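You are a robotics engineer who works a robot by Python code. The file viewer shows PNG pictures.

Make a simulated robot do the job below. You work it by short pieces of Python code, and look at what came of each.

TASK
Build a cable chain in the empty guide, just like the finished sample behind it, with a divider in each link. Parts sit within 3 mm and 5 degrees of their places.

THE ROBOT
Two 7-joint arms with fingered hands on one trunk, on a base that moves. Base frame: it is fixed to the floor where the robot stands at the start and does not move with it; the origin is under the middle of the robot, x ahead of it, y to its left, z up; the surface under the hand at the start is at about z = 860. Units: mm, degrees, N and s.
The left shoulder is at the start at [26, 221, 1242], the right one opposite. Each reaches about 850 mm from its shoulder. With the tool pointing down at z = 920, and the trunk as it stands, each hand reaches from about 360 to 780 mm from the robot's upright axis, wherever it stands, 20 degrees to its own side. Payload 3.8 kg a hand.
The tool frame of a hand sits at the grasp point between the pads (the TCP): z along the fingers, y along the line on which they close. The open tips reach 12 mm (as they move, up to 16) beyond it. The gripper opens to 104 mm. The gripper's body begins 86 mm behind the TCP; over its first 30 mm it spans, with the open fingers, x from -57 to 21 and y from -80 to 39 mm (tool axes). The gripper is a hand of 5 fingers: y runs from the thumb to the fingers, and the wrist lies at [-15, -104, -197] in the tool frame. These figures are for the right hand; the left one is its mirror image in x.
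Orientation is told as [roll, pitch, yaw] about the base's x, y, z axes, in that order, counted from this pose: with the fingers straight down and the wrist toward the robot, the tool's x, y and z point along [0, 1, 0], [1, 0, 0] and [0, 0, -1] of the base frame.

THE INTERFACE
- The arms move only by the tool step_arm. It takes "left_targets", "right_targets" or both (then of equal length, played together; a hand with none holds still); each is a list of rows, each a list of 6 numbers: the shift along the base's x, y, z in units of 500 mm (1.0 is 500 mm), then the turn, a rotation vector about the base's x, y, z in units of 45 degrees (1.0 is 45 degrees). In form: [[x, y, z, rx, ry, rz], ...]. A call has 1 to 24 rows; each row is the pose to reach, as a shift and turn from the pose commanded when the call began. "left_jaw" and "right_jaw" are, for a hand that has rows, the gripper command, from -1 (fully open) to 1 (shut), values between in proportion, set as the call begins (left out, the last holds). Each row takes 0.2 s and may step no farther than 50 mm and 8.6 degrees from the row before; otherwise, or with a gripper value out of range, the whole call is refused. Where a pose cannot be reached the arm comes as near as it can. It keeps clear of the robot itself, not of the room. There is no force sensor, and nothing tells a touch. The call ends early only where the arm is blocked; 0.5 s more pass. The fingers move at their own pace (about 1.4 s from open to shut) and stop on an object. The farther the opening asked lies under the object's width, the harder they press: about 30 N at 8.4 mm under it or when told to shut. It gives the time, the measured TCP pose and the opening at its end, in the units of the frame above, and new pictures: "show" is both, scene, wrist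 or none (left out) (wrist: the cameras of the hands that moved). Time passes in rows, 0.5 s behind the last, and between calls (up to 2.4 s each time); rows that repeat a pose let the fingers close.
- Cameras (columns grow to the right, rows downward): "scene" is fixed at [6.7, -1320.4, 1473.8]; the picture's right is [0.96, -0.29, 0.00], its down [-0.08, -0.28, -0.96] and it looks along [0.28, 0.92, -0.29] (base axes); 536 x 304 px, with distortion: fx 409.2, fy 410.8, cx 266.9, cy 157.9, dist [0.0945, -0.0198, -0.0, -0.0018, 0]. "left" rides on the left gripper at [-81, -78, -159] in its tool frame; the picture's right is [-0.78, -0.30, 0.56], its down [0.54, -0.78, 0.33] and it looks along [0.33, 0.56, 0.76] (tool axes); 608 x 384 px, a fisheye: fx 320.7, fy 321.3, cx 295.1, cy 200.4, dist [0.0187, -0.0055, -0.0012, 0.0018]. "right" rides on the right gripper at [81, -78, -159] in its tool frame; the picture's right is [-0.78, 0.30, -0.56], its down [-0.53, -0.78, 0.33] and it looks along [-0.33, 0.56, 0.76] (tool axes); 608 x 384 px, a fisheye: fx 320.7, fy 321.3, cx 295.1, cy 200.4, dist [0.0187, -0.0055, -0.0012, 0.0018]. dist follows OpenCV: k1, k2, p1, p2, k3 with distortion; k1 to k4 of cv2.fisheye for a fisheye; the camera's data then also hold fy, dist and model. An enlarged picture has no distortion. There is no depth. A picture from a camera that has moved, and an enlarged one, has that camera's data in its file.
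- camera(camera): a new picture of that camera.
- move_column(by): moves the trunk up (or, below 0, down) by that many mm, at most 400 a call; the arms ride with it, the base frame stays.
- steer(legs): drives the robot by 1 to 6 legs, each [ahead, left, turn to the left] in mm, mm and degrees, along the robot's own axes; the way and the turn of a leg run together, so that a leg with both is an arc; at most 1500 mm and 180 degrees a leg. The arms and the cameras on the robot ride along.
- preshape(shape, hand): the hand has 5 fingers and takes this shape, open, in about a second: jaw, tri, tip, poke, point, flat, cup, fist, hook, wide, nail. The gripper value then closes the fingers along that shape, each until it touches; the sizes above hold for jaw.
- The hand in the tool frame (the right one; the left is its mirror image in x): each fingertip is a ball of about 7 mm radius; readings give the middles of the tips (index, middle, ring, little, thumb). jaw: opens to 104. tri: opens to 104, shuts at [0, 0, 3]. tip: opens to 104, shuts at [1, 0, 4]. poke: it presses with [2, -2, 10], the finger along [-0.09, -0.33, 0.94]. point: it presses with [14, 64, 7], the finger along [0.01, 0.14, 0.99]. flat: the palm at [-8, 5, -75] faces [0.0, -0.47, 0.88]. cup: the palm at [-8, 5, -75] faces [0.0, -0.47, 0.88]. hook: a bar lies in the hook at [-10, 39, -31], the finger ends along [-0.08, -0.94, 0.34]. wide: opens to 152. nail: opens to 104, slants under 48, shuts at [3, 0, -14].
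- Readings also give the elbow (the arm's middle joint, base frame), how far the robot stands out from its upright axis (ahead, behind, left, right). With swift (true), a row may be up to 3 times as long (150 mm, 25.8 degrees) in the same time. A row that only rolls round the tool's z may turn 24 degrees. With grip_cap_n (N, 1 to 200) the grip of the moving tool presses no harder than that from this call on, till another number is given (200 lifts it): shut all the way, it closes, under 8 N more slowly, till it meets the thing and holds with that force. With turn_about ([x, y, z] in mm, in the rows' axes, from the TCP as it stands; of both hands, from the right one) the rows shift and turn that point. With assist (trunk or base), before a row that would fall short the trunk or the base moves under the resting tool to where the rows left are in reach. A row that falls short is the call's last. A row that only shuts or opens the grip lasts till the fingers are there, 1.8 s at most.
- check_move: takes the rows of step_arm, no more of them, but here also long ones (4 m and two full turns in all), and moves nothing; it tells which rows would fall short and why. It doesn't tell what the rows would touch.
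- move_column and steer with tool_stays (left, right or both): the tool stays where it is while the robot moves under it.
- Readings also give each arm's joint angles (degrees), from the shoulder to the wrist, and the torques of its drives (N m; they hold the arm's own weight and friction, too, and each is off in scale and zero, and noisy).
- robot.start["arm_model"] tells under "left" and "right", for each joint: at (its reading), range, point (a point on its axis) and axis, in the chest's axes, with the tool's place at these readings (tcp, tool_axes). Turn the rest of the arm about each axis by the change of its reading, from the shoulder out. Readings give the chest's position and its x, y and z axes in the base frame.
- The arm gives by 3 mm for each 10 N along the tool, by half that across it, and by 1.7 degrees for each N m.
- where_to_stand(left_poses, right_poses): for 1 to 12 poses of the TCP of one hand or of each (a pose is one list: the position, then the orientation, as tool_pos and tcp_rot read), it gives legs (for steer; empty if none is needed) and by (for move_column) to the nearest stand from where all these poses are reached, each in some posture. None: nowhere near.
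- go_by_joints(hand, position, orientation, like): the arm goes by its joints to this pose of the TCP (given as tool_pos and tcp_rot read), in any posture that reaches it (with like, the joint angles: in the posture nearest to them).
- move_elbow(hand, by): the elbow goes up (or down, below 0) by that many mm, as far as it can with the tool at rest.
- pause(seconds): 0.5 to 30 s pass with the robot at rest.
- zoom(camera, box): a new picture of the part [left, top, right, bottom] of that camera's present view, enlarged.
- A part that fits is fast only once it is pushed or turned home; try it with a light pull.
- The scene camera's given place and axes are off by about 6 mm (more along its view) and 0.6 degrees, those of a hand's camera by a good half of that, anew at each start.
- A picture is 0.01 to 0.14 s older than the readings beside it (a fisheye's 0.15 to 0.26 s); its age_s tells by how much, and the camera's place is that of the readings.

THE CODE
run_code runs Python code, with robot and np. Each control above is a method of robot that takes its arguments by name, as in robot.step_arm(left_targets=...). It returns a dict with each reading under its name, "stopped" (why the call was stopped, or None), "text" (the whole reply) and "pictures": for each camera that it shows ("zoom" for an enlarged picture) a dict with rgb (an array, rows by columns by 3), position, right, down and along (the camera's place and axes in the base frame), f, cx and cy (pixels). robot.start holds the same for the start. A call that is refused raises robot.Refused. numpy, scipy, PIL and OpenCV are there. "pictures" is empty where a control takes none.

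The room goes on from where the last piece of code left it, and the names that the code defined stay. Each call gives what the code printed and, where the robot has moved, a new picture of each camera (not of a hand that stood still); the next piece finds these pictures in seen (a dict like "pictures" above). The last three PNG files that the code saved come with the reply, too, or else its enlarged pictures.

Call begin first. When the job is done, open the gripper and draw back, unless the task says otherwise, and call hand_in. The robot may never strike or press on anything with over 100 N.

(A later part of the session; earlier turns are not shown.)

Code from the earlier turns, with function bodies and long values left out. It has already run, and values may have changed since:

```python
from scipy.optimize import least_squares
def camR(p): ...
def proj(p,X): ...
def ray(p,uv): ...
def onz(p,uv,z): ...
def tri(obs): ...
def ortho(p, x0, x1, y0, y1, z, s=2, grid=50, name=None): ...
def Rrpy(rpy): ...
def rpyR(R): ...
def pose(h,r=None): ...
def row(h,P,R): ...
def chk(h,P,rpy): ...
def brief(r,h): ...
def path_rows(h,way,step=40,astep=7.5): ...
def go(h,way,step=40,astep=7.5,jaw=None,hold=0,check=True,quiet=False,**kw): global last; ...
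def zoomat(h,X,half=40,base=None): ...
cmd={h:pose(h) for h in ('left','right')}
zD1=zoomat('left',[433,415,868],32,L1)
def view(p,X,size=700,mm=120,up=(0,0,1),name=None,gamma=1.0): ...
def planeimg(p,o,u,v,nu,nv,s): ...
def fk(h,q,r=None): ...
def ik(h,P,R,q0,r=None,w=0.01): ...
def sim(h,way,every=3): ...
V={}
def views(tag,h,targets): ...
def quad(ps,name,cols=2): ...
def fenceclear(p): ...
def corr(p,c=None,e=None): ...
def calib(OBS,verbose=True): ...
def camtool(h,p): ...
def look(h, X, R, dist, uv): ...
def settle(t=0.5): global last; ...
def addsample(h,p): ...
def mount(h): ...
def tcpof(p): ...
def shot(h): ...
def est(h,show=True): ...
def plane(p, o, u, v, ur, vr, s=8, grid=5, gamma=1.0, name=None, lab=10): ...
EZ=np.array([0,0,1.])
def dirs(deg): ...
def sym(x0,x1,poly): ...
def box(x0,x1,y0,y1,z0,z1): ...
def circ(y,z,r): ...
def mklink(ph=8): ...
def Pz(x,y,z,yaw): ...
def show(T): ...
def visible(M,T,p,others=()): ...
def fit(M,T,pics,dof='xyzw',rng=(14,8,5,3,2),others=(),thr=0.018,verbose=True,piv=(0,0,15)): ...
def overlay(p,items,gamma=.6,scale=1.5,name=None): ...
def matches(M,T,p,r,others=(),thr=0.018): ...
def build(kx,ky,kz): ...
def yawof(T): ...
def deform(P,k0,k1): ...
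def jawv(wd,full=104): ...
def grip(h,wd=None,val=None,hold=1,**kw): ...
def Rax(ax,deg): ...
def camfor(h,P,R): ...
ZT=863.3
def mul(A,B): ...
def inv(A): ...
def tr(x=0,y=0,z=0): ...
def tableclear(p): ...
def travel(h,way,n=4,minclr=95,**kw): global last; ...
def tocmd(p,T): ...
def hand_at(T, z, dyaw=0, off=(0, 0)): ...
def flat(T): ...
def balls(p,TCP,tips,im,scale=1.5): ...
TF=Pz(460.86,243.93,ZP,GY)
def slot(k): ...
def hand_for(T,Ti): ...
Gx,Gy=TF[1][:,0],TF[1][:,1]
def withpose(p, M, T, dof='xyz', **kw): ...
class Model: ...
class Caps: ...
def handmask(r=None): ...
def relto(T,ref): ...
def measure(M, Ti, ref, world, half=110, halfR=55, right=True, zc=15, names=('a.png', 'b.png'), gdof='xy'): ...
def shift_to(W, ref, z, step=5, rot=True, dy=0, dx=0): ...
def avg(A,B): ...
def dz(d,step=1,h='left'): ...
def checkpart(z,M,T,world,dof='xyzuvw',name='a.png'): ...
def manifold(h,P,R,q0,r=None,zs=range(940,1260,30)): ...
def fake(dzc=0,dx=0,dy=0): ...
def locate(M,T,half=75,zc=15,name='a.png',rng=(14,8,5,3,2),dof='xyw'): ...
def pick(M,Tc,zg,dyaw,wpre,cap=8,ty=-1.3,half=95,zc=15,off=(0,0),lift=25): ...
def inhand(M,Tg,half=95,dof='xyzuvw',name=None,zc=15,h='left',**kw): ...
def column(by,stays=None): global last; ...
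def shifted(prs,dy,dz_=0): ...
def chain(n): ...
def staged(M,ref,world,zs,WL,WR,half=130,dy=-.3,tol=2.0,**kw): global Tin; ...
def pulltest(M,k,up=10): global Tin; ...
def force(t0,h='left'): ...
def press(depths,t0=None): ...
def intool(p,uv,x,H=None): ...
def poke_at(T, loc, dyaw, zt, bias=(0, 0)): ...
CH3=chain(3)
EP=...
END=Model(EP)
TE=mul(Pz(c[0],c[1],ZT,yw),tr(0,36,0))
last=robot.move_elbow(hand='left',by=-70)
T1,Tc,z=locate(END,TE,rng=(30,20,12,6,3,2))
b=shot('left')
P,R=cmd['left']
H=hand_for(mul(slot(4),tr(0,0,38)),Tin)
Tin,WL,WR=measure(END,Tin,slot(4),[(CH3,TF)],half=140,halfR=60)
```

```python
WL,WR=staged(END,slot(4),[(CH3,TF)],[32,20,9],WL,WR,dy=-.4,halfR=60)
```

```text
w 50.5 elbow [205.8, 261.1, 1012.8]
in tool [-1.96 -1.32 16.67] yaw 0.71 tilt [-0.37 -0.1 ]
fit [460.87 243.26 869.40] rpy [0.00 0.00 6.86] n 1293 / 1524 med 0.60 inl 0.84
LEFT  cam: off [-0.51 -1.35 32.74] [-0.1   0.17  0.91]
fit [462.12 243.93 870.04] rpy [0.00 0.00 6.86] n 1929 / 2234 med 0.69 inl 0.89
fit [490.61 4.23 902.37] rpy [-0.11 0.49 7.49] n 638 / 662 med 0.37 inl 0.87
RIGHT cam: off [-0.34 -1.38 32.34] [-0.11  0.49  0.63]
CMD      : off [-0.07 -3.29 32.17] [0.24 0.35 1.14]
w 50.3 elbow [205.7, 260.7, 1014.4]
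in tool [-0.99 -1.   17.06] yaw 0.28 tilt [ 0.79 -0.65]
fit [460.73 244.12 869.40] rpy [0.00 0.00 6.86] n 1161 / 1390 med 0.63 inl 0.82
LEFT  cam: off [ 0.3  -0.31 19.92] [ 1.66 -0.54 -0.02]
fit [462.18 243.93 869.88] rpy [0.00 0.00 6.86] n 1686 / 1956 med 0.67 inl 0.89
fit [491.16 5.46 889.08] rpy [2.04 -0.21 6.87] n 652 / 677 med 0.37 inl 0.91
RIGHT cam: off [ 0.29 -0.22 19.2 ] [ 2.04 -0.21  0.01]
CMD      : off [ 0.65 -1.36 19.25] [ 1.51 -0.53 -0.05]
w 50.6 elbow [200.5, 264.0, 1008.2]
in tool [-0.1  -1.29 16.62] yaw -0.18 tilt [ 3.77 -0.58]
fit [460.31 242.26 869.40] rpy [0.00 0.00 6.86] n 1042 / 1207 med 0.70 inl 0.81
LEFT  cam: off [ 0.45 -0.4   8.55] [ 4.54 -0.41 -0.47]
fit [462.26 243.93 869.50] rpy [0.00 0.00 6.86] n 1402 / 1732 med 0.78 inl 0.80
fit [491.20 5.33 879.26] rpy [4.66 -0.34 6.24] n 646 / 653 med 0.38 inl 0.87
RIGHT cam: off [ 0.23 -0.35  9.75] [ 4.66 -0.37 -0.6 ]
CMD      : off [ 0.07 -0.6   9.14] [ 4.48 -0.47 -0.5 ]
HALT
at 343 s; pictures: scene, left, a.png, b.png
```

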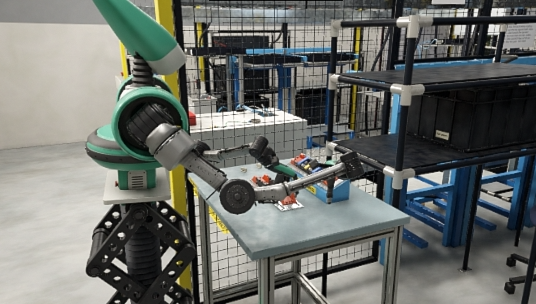

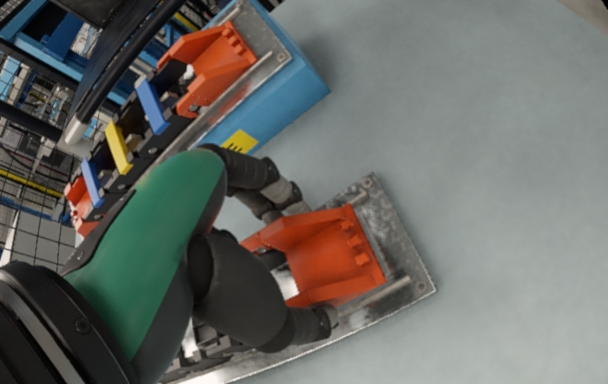

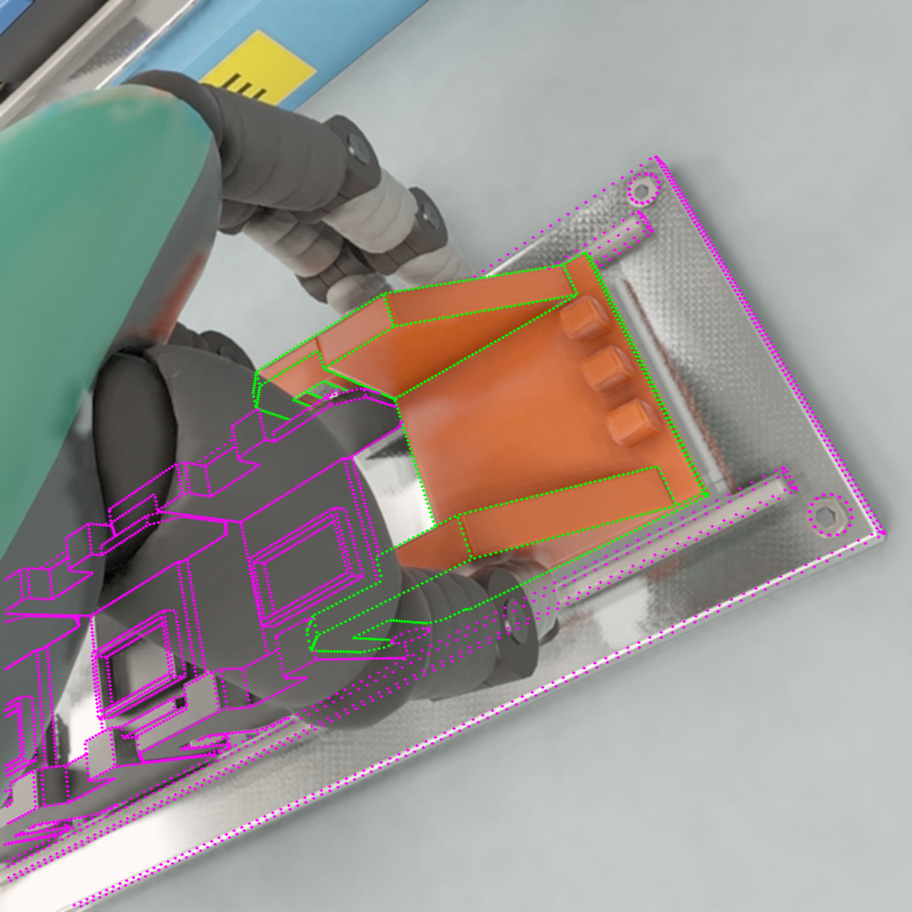

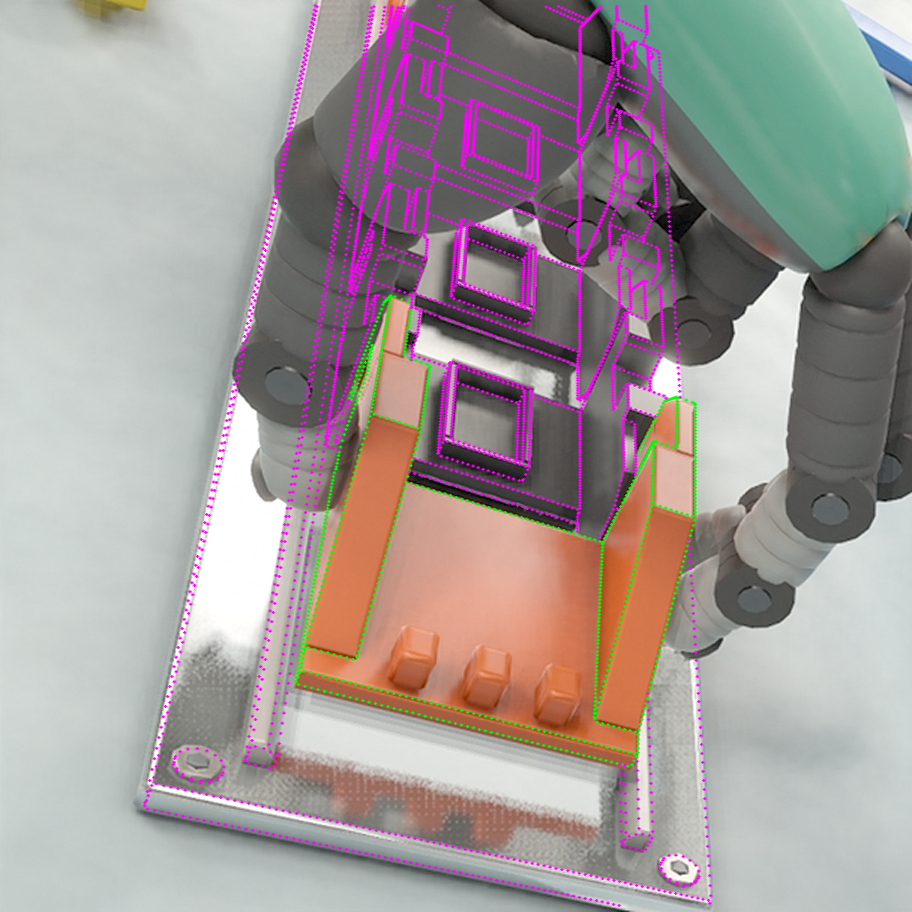

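```python
go('left',[(cmd['left'][0]+Gy*0.5-Gx*.2,cmd['left'][1])],quiet=True)
dz(-5,step=1.5)
Tin,WL,WR=measure(END,Tin,slot(4),[(CH3,TF)],half=130,halfR=60)
o,r_=relto(avg(WL,WR),slot(4)); assert r_[0]<7
t0=np.array(last['left_joint torques']); dz(-5,step=1.5); print(force(t0))
Tin,WL,WR=measure(END,Tin,slot(4),[(CH3,TF)],half=130,halfR=60)
```

```text
in tool [-0.35 -1.21 16.8 ] yaw -0.27 tilt [ 2.34 -0.77]
fit [459.47 243.70 869.40] rpy [0.00 0.00 6.86] n 1017 / 1183 med 0.58 inl 0.81
LEFT  cam: off [0.63 0.74 4.83] [ 3.19 -0.57 -0.43]
fit [462.24 243.93 869.67] rpy [0.00 0.00 6.86] n 1388 / 1684 med 0.77 inl 0.82
fit [491.03 6.44 875.03] rpy [3.16 -0.34 6.30] n 632 / 635 med 0.35 inl 0.86
RIGHT cam: off [0.22 0.77 5.36] [ 3.16 -0.36 -0.55]
CMD      : off [-0.05 -0.35  3.96] [ 3.06 -0.66 -0.59]
[0.26 0.97 1.18]
in tool [-0.55 -0.9  17.1 ] yaw -0.39 tilt [-0.66 -0.97]
fit [460.71 243.74 869.40] rpy [0.00 0.00 6.86] n 970 / 1087 med 0.61 inl 0.81
LEFT  cam: off [ 0.19  0.59 -0.87] [-0.  -0.8 -0.6]
fit [462.13 243.93 869.36] rpy [0.00 0.00 6.86] n 1352 / 1602 med 0.70 inl 0.87
fit [490.49 6.30 869.39] rpy [0.19 -0.53 6.18] n 537 / 574 med 0.35 inl 0.93
RIGHT cam: off [-0.23  0.68  0.03] [ 0.18 -0.53 -0.68]
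CMD      : off [ 0.26 -0.55 -1.35] [ 0.05 -0.83 -0.73]
at 346 s; pictures: scene, left, a.png, b.png
```

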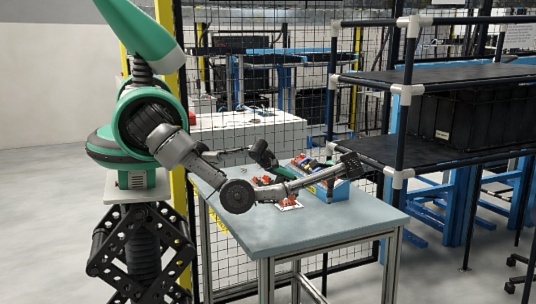

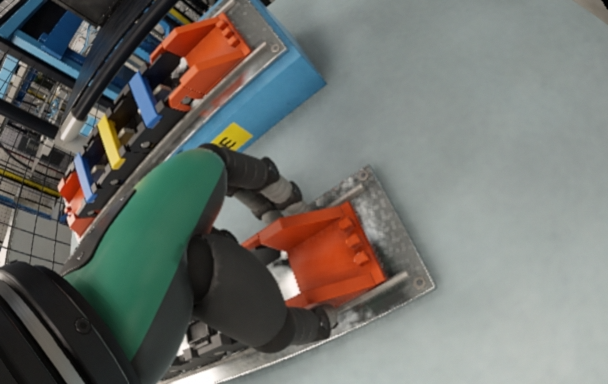

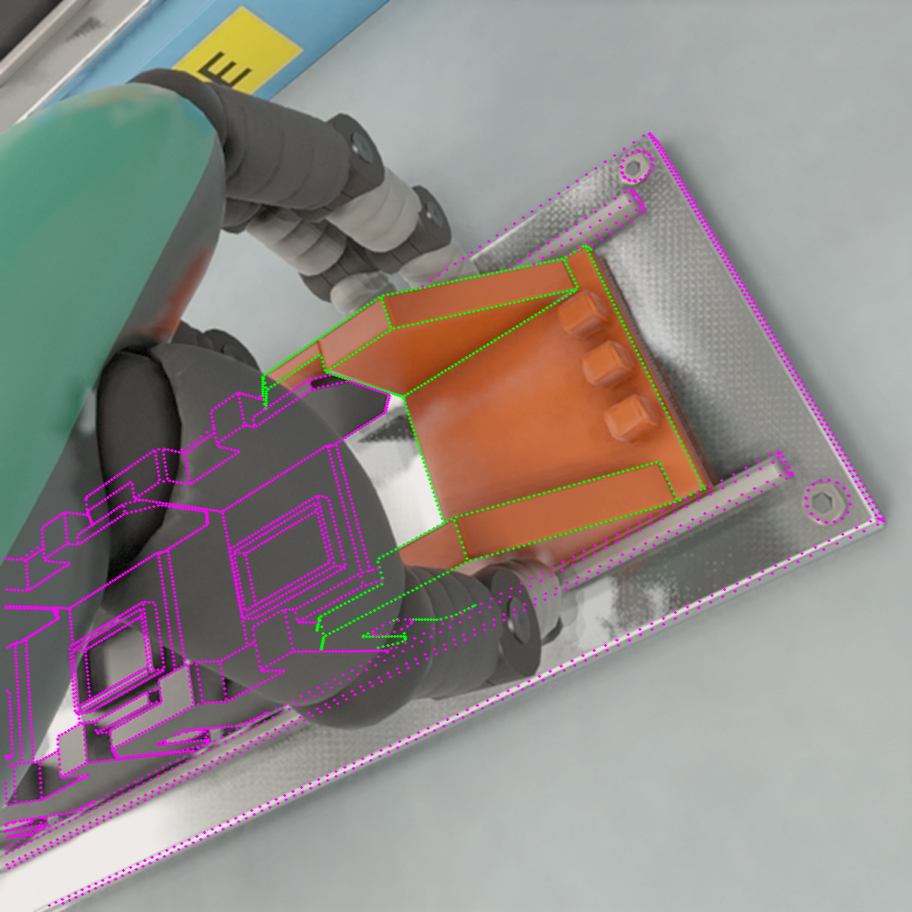

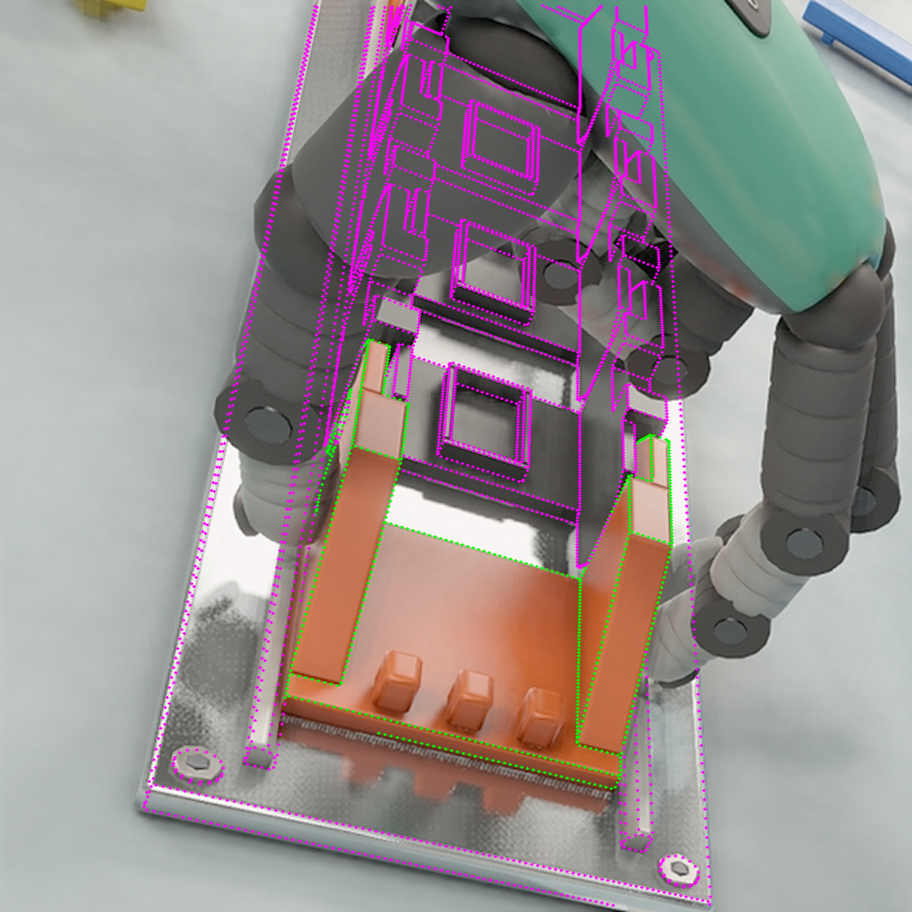

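```python
dz(-2.5); print(force(t0)); dz(2)
grip('left',72,grip_cap_n=200); dz(60,step=15)
b=shot('left'); z=zoomat('left',slot(3.7)[0]+[0,0,15],110,b)
K4=checkpart(z,END,slot(4),[(CH3,TF)])
CH4=Model(CH3.src+shifted(EP,-240,-.2))
zD1['h']='left'
pa,pb=corr(zD1),corr(V['E0']['D3'])
for nm,u1,u2 in [('top +x end far',(324,196),(464,231)),('top +x end near',(348,210),(465,274)),('top -x end far',(215,404),(141,272)),('top -x end near',(241,423),(140,312)),('blade bottom -x near',(289,430),(181,359)),('blade bottom +x near',(392,224),(496,326)),('foot -x near low',(332,415),(236,397)),('foot +x near low',(408,268),(454,375))]:
    print(nm,*tri([(pa,u1),(pb,u2)]))
```

```text
[-0.87  0.52  5.14]
w 71.9 [[-9.3, 43.5, 4.4], [9.1, 43.1, 3.5], [25.3, -7.0, -55.4], [35.7, -9.2, -61.9], [-0.7, -43.8, 2.8]]
fit [460.36 242.80 868.33] rpy [0.00 0.00 6.86] n 1065 / 1192 med 0.59 inl 0.81
fit [489.03 4.88 867.37] rpy [-0.61 -0.65 6.47] n 537 / 547 med 0.24 inl 0.98
off [ 0.05  0.37 -0.96] [-0.61 -0.65 -0.4 ]
top +x end far [442.81 402.69 881.85] [0.03 0.03]
top +x end near [438.6  399.15 883.35] [0.06 0.06]
top -x end far [423.18 429.63 882.89] [0.06 0.06]
top -x end near [419.6  427.59 881.2 ] [0.04 0.04]
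blade bottom -x near [419.58 427.53 867.86] [0.04 0.04]
blade bottom +x near [438.89 399.57 869.14] [0.1 0.1]
foot -x near low [419.83 421.88 863.35] [0.32 0.32]
foot +x near low [432.81 400.88 866.73] [0.03 0.03]
at 353 s; pictures: scene, left, a.png
```

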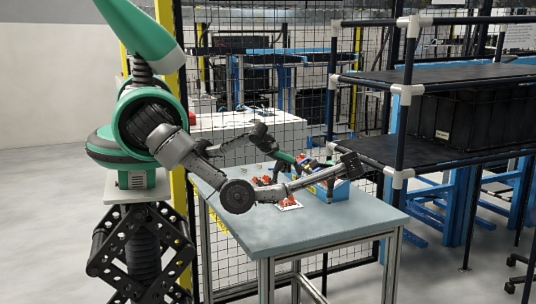

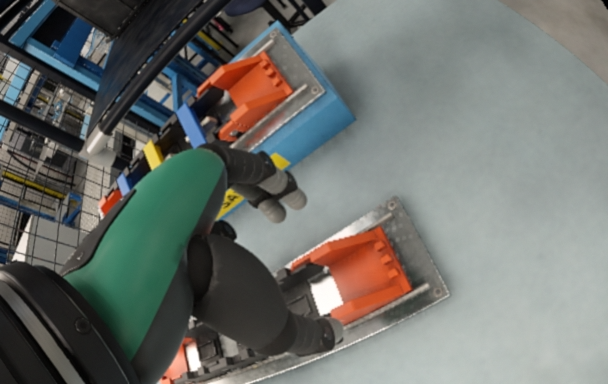

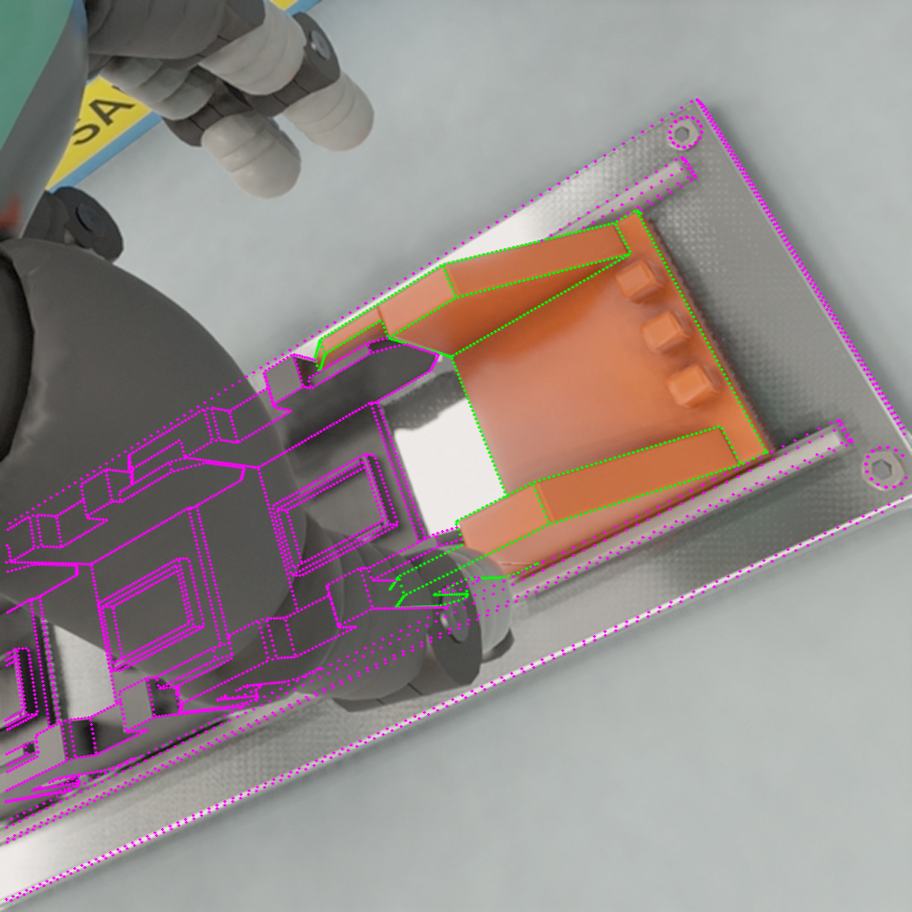

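```python
def fitdims(mk,d0,items,dof='xyzw',rs=(10,6,4,3)):
    # items: list of (pose, [pics]); each picture gets its own shift; dims are shared
    d=np.array(d0,float); Ts=[[T for p in ps] for T,ps in items]
    flat_=[(T,corr(p)) for (T,ps) in items for p in ps]; Ts=[T for T,p in flat_]; ps=[p for T,p in flat_]
    for r in rs:
        M=Model(mk(d)); base=d.copy()
        # sensitivity of the edge points to the dims
        Ms=[Model(mk(base+.02*np.eye(len(d))[i])) for i in range(len(d))]
        from scipy.spatial import cKDTree
        def verts(prs): return np.array([np.r_[x,v] for a,b_,poly in prs for x in (a,b_) for v in poly])
        V0=verts(mk(base)); dV=[(verts(mk(base+np.eye(len(d))[i]))-V0) for i in range(len(d))]
        def sens(P):
            out=np.zeros((len(d),len(P),3))
            for ax in range(3):
                j=np.abs(P[:,ax][:,None]-V0[:,ax][None]).argmin(1); hit=np.abs(P[:,ax]-V0[j,ax])<1e-6
                for i in range(len(d)): out[i,:,ax]=dV[i][j,ax]*hit
            return out
        D=[]
        for T,p in zip(Ts,ps):
            P,q,n,w_=matches(M,T,p,r); D.append((P,sens(P),q,n,w_))
        def f(x):
            out=[(x[:len(d)]-np.array(d0))*1.0]
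            for j,(p,(P,Sn,q,n,w_)) in enumerate(zip(ps,D)):
                y=x[len(d)+3*j:len(d)+3*j+3]; T=Pz(y[0],y[1],ZT,y[2]); Q=P+np.tensordot(x[:len(d)]-base,Sn,1)
                out.append(((proj(p,Q@T[1].T+T[0])-q)*n).sum(1)*w_)
            return np.concatenate(out)
        s=least_squares(f,np.r_[d,np.concatenate([[T[0][0],T[0][1],yawof(T)] for T in Ts])],loss='cauchy',f_scale=max(1,r/3))
        d=s.x[:len(d)]; Ts=[Pz(y[0],y[1],ZT,y[2]) for y in s.x[len(d):].reshape(-1,3)]
    print(d,np.median(np.abs(s.fun)),[show(T) for T in Ts]); return d,Ts,ps
mkdiv=lambda d:[box(-d[0],d[0],-d[1],d[1],d[2],d[3]),box(-d[4],d[4],-d[5],d[5],0,d[6])]
X=onz(corr(V['E0']['D2']),[(151,308),(449,245),(444,282),(145,342)],882.3); c=X.mean(0); dd=X[0]+X[3]-X[1]-X[2]; TD2=Pz(c[0],c[1],ZT,np.degrees(np.arctan2(-dd[0],dd[1])))
X=onz(corr(V['A1']['D1']),[(201,428),(406,232),(427,255),(223,452)],882.3); c=X.mean(0); dd=X[0]+X[3]-X[1]-X[2]; TD1=Pz(c[0],c[1],ZT,np.degrees(np.arctan2(-dd[0],dd[1])))
TD3=Pz(431.1,414.7,ZT,35)
dD,Ts,ps=fitdims(mkdiv,[2.5,17,5,19,6,12.2,3],[(TD3,[zD1,V['E0']['D3']]),(TD2,[V['E0']['D2']]),(TD1,[V['A1']['D1']])],rs=(14,10,6,4,3))
DIV=Model(mkdiv(dD),ds=.6); TD3,TD2,TD1=Ts[1],Ts[2],Ts[3]
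quad([overlay(p,[(DIV,T)],scale=1,gamma=1) for p,T in zip(ps,Ts)],'a.png')
mkbar=lambda d:[box(-d[0],d[0],-d[1],d[1],d[2],d[3]),box(d[4],d[5],-d[6],d[6],0,d[2]),box(-d[5],-d[4],-d[6],d[6],0,d[2])]
X=onz(corr(V['l0']['Y']),[(108,388),(286,174),(380,241),(190,465)],874); c=X.mean(0); dd=X[1]+X[2]-X[0]-X[3]; TY=Pz(c[0],c[1],ZT,np.degrees(np.arctan2(dd[1],dd[0]))); print(X)
dB,Ts,ps=fitdims(mkbar,[28,8,3,11,17,19.5,6],[(TY,[V[t]['Y'] for t in ('l0','l1','l2','l3')])],rs=(16,10,6,4,3))
BAR=Model(mkbar(dB),ds=.7); TY=Ts[0]
quad([overlay(p,[(BAR,T)],scale=1,gamma=1) for p,T in zip(ps,Ts)],'b.png')
```

```text
[ 2.63 16.81  3.8  17.46  5.96 12.16  0.  ] 0.37864638808381146 ['[431.66 415.88 863.30] rpy [0.00 0.00 35.83]', '[431.51 415.37 863.30] rpy [0.00 0.00 35.53]', '[513.97 447.30 863.30] rpy [0.00 0.00 29.53]', '[746.20 411.48 863.30] rpy [0.00 0.00 13.00]']
[[365.48 235.23 874.  ]
 [388.96 184.5  874.  ]
 [374.39 177.87 874.  ]
 [350.92 228.65 874.  ]]
[28.01  8.    3.31  9.91 15.71 19.86  7.08] 0.237737897529624 ['[369.85 206.64 863.30] rpy [0.00 0.00 -65.34]', '[369.45 206.34 863.30] rpy [0.00 0.00 -65.44]', '[369.59 206.25 863.30] rpy [0.00 0.00 -65.53]', '[369.01 206.42 863.30] rpy [0.00 0.00 -65.24]']
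at 353 s; pictures: a.png, b.png
```

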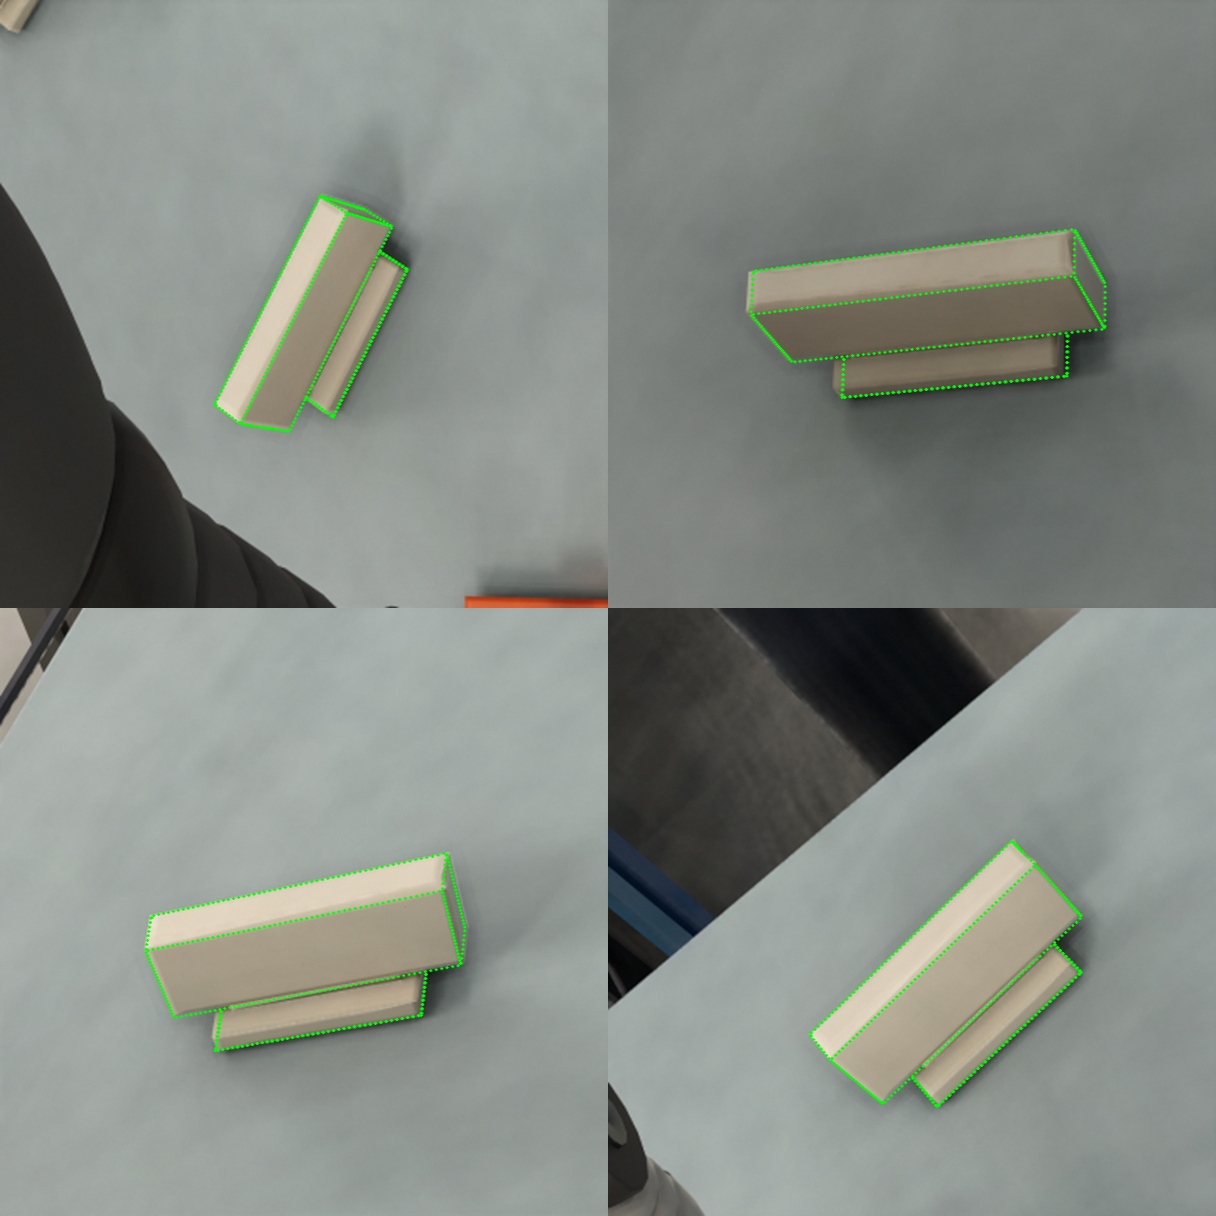

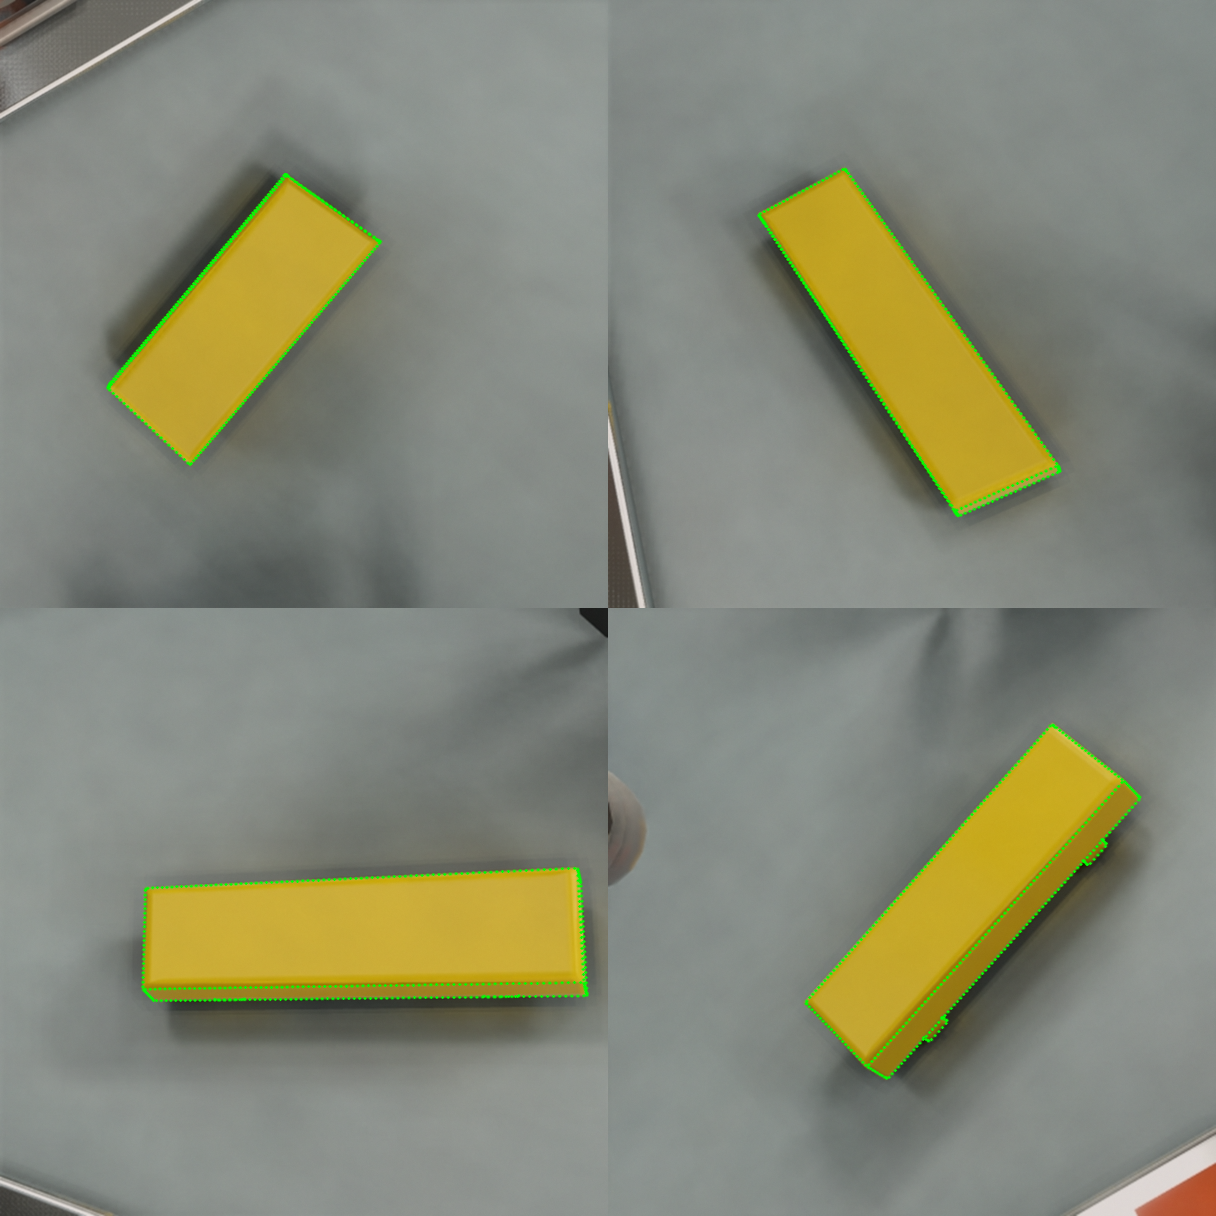

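```python
DP=[box(-2.6,2.6,-16.9,16.9,4.4,18.1),box(-6,6,-12.15,12.15,0,2.3),box(-2.4,2.4,-11,11,2.3,4.4)]
DIV=Model(DP,ds=.6)
pp=[zD1,V['E0']['D3'],V['E0']['D2'],V['A1']['D1']]
Ts=[fit(DIV,T,[p],'xyw',piv=(0,0,9)) for p,T in zip(pp,[TD3,TD3,TD2,TD1])]; TD3,TD2,TD1=avg(Ts[0],Ts[1]),Ts[2],Ts[3]
quad([overlay(p,[(DIV,T)],scale=1,gamma=1) for p,T in zip(pp,Ts)],'a.png')
BP=mkbar([28,8,3.3,10.1,15.7,19.7,7]); BAR=Model(BP,ds=.7)
last=robot.preshape(shape='tip',hand='left')
ims=[]
for wd in (14,5):
    grip('left',wd)
    zr=zoomat('right',cmd['left'][0]+[0,0,15],50)
    H=avg(pose('left'),tcpof(shot('left')))
    ims.append(plane(zr,H[0],H[1][:,1],EZ,(-45,45),(-15,55),9,grid=5,gamma=.7))
quad(ims,'b.png',1)
```

```text
fit [431.48 415.43 863.30] rpy [0.00 0.00 35.78] n 390 / 450 med 0.61 inl 0.80
fit [431.29 415.15 863.30] rpy [0.00 0.00 35.58] n 384 / 447 med 0.54 inl 0.77
fit [513.78 447.07 863.30] rpy [0.00 0.00 28.03] n 375 / 454 med 0.78 inl 0.80
fit [745.87 411.33 863.30] rpy [0.00 0.00 12.13] n 363 / 437 med 0.87 inl 0.72
w 11.4 [[-0.7, 13.7, 3.7], [8.5, -2.5, -46.7], [24.8, -6.8, -55.2], [36.1, -8.1, -61.2], [-0.1, -15.3, 2.9]]
w 3.6 [[-0.3, 9.0, 3.5], [8.5, -4.2, -47.0], [25.2, -7.4, -55.1], [36.1, -7.6, -61.6], [-0.5, -10.3, 2.9]]
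at 358 s; pictures: scene, left, a.png, b.png
```

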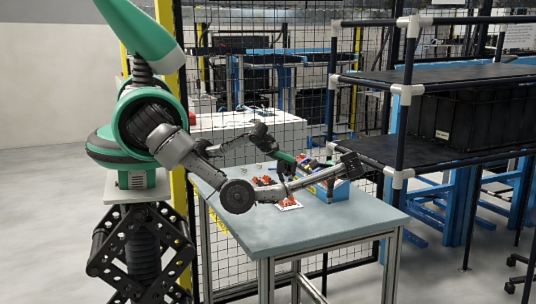

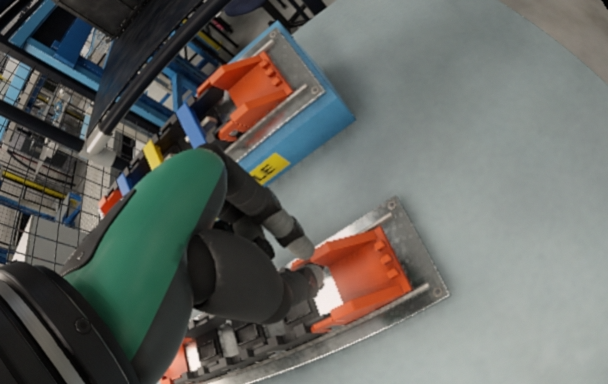

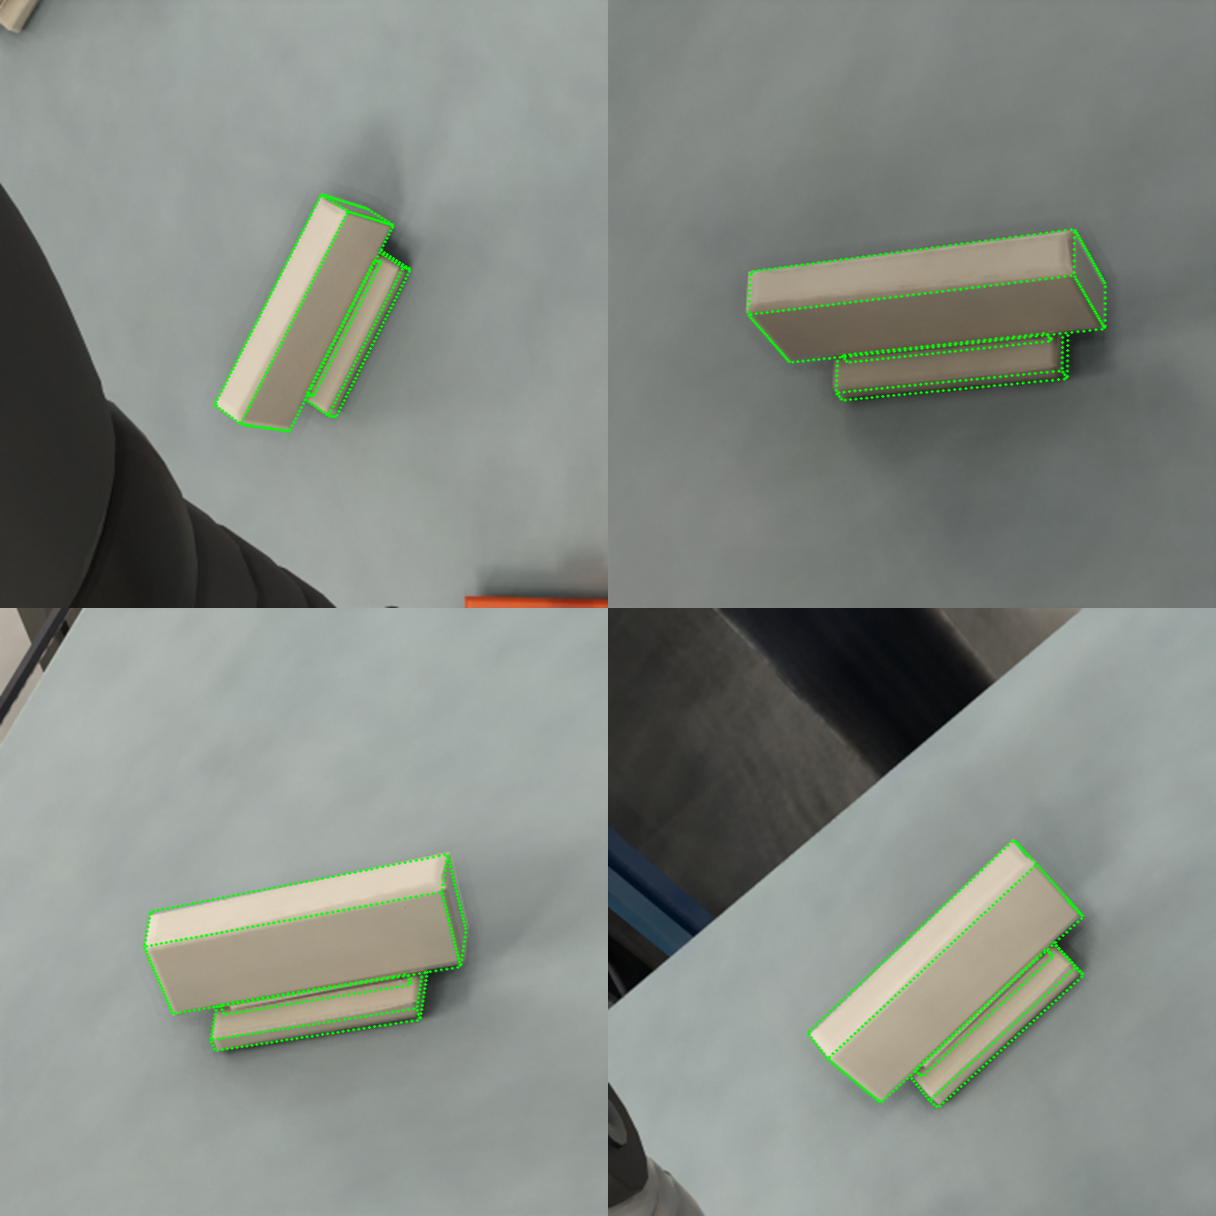

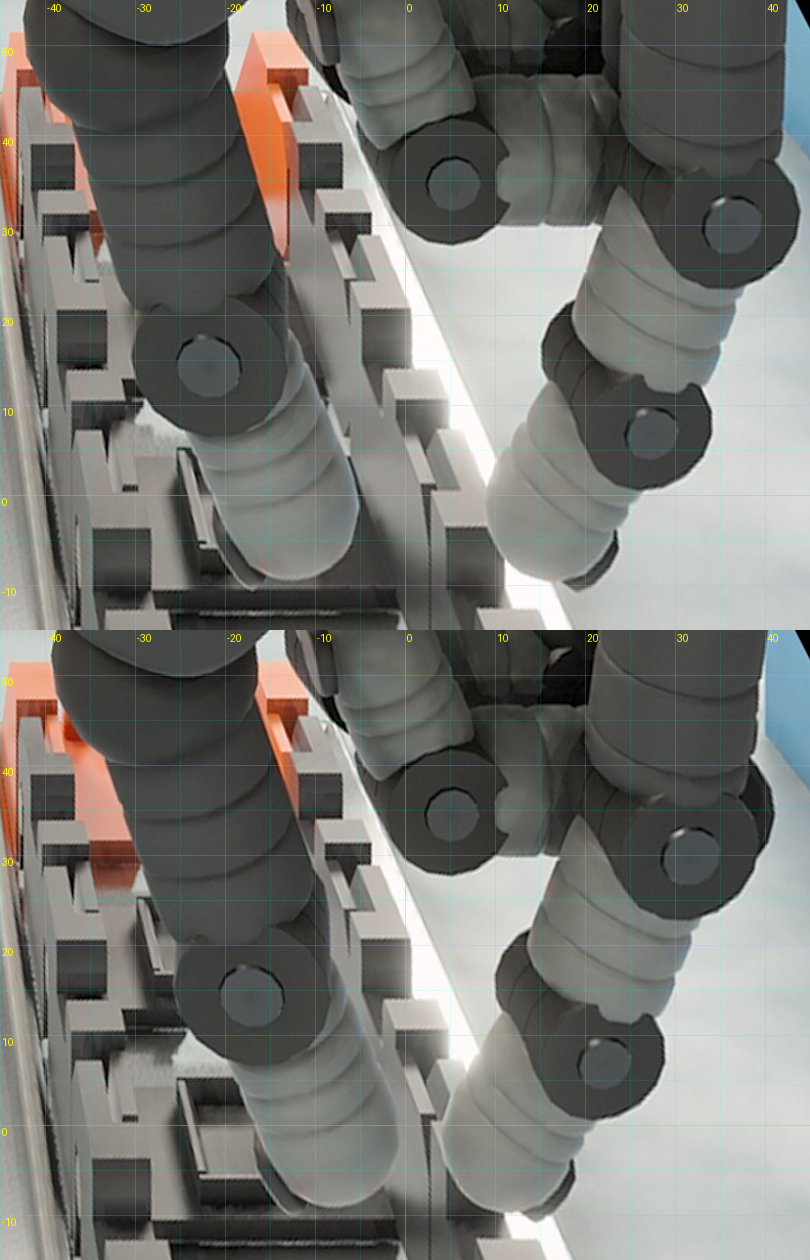

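```python
grip('left',22)
def hand_div(T,z): return hand_at(T,z)
travel('left',[([480,100,975],[0,0,7]),([450,330,960],[0,0,25]),hand_at(TD3,60)],minclr=108,n=3)
T1,Tc,z=locate(DIV,TD3,half=45,zc=9,rng=(20,12,6,4,3))
```

```text
w 20.2 [[0.2, 17.8, 4.4], [8.5, -4.2, -47.0], [25.2, -7.4, -55.1], [36.1, -7.6, -61.6], [0.8, -18.9, 2.6]]
  elbow moved [129.7, 395.6, 1030.2] [121.9, 364.1, 1001.9]
left t=365.1 pos [429.7, 415.3, 922.3] rot [0.0, 0.2, 35.5] w 20.2 q [-4.3, 39.8, 10.7, 119.8, 17.8, -85.4, 43.5] stopped None
   err [-1.69  0.01 -1.  ] [-0.12  0.16 -0.18] elbow [22.4, 412.7, 1016.9] clr 130 210
fit [431.19 413.84 863.30] rpy [0.00 0.00 35.89] n 384 / 410 med 1.18 inl 0.61
cmd frame [432.85 414.09 864.17] rpy [0.00 0.00 36.09]
at 365 s; pictures: scene, left, a.png
```

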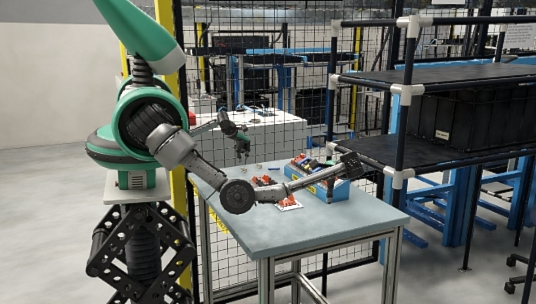

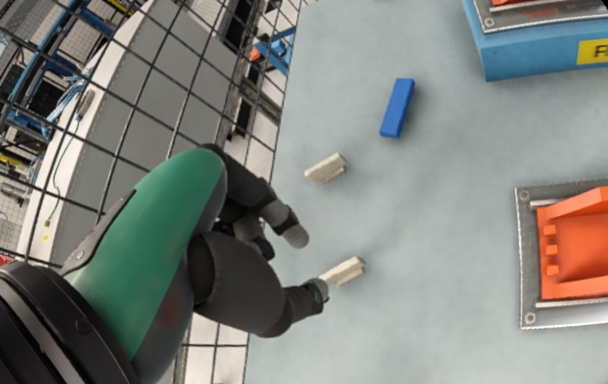

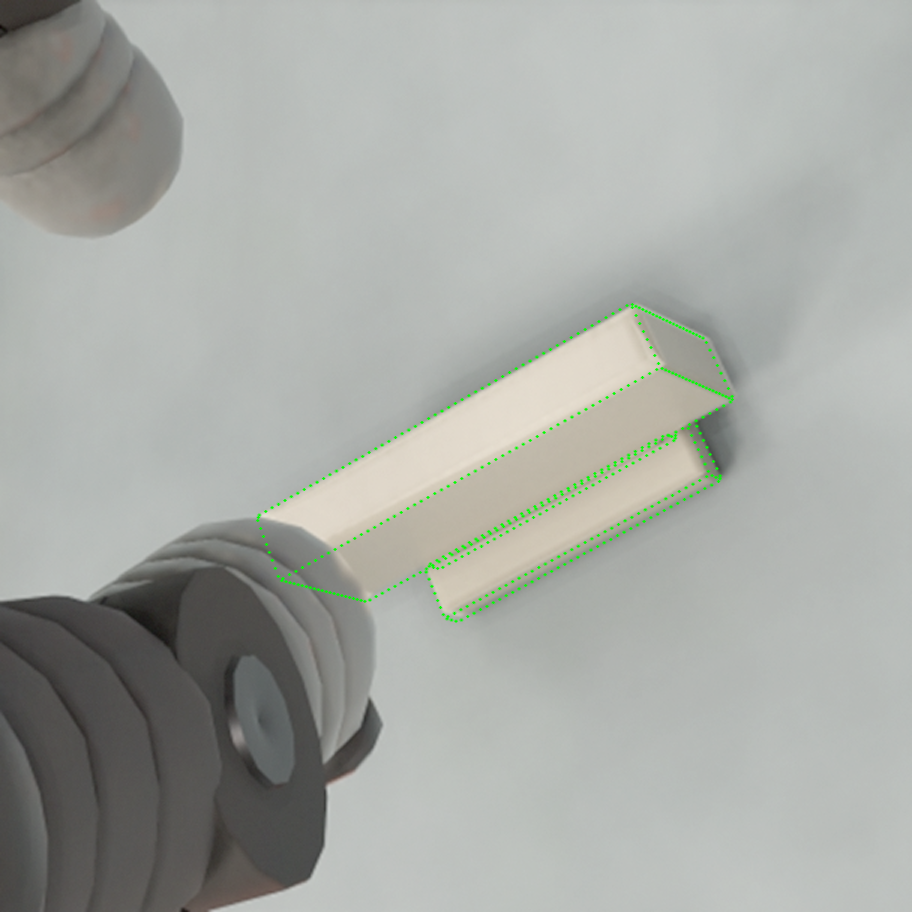

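```python
def around(M,Tc,zg,ty=-.6,dyaw=0,half=55,zc=9,off=(0,0),rng=(20,12,6,4,3)):
    H=hand_at(Tc,zg,dyaw,off); H=(H[0]-H[1]@[0,ty,0],H[1]); want=mul(inv(H),Tc)
    travel('left',[(H[0]+[0,0,18],H[1]),H],step=10)
    for i in range(2):
        Ti,z,W=inhand(M,want,half=half,zc=zc,dof='xyzw',rng=rng,name='a.png',piv=(0,0,zc))
        print('   z of fit %.1f'%W[0][2])
        # put the part on the table along the line of sight
        o=corr(z)['position']; c=mul(W,tr(0,0,zc))[0]; k=((ZT+zc+W[0][2]+zc)/2-o[2])/(c[2]-o[2]); W=(o+(c-o)*k-[0,0,zc],W[1]); Ti=mul(inv(tcpof(z)),W)
        d=Ti[0]-want[0]; print('corr',d); assert np.abs(d).max()<4.5
        if np.abs(d[:2]).max()<.6 and abs(d[2])<1: break
        P,R=cmd['left']; go('left',[(P+R@(d*[1,1,.7]),R)],quiet=True); settle(); Ti=mul(tr(*-d*[1,1,.7]),Ti)
    return Ti
Tin=around(DIV,Tc,16.5)
```

```text
left t=367.5 pos [432.5, 413.8, 880.2] rot [-0.1, 0.0, 36.0] w 20.2 q [-5.9, 37.4, 7.8, 115.7, 13.8, -79.4, 44.7] stopped None
   err [-0.83 -0.64 -0.47] [-0.08 -0.06 -0.09] elbow [19.1, 403.3, 1010.3] clr 139 210
fit [431.50 416.78 858.32] rpy [-0.01 0.12 35.83] n 358 / 370 med 0.54 inl 0.80
in tool [ 2.36  1.26 22.7 ] yaw -0.12 tilt [0. 0.]
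   z of fit 858.3
corr [1.19 0.79 3.71]
fit [432.36 417.10 859.42] rpy [0.05 0.08 35.93] n 360 / 374 med 0.62 inl 0.78
in tool [ 0.99  0.43 19.44] yaw -0.00 tilt [ 0. -0.]
   z of fit 859.4
corr [0.07 0.19 1.  ]
at 369 s; pictures: scene, left, a.png
```

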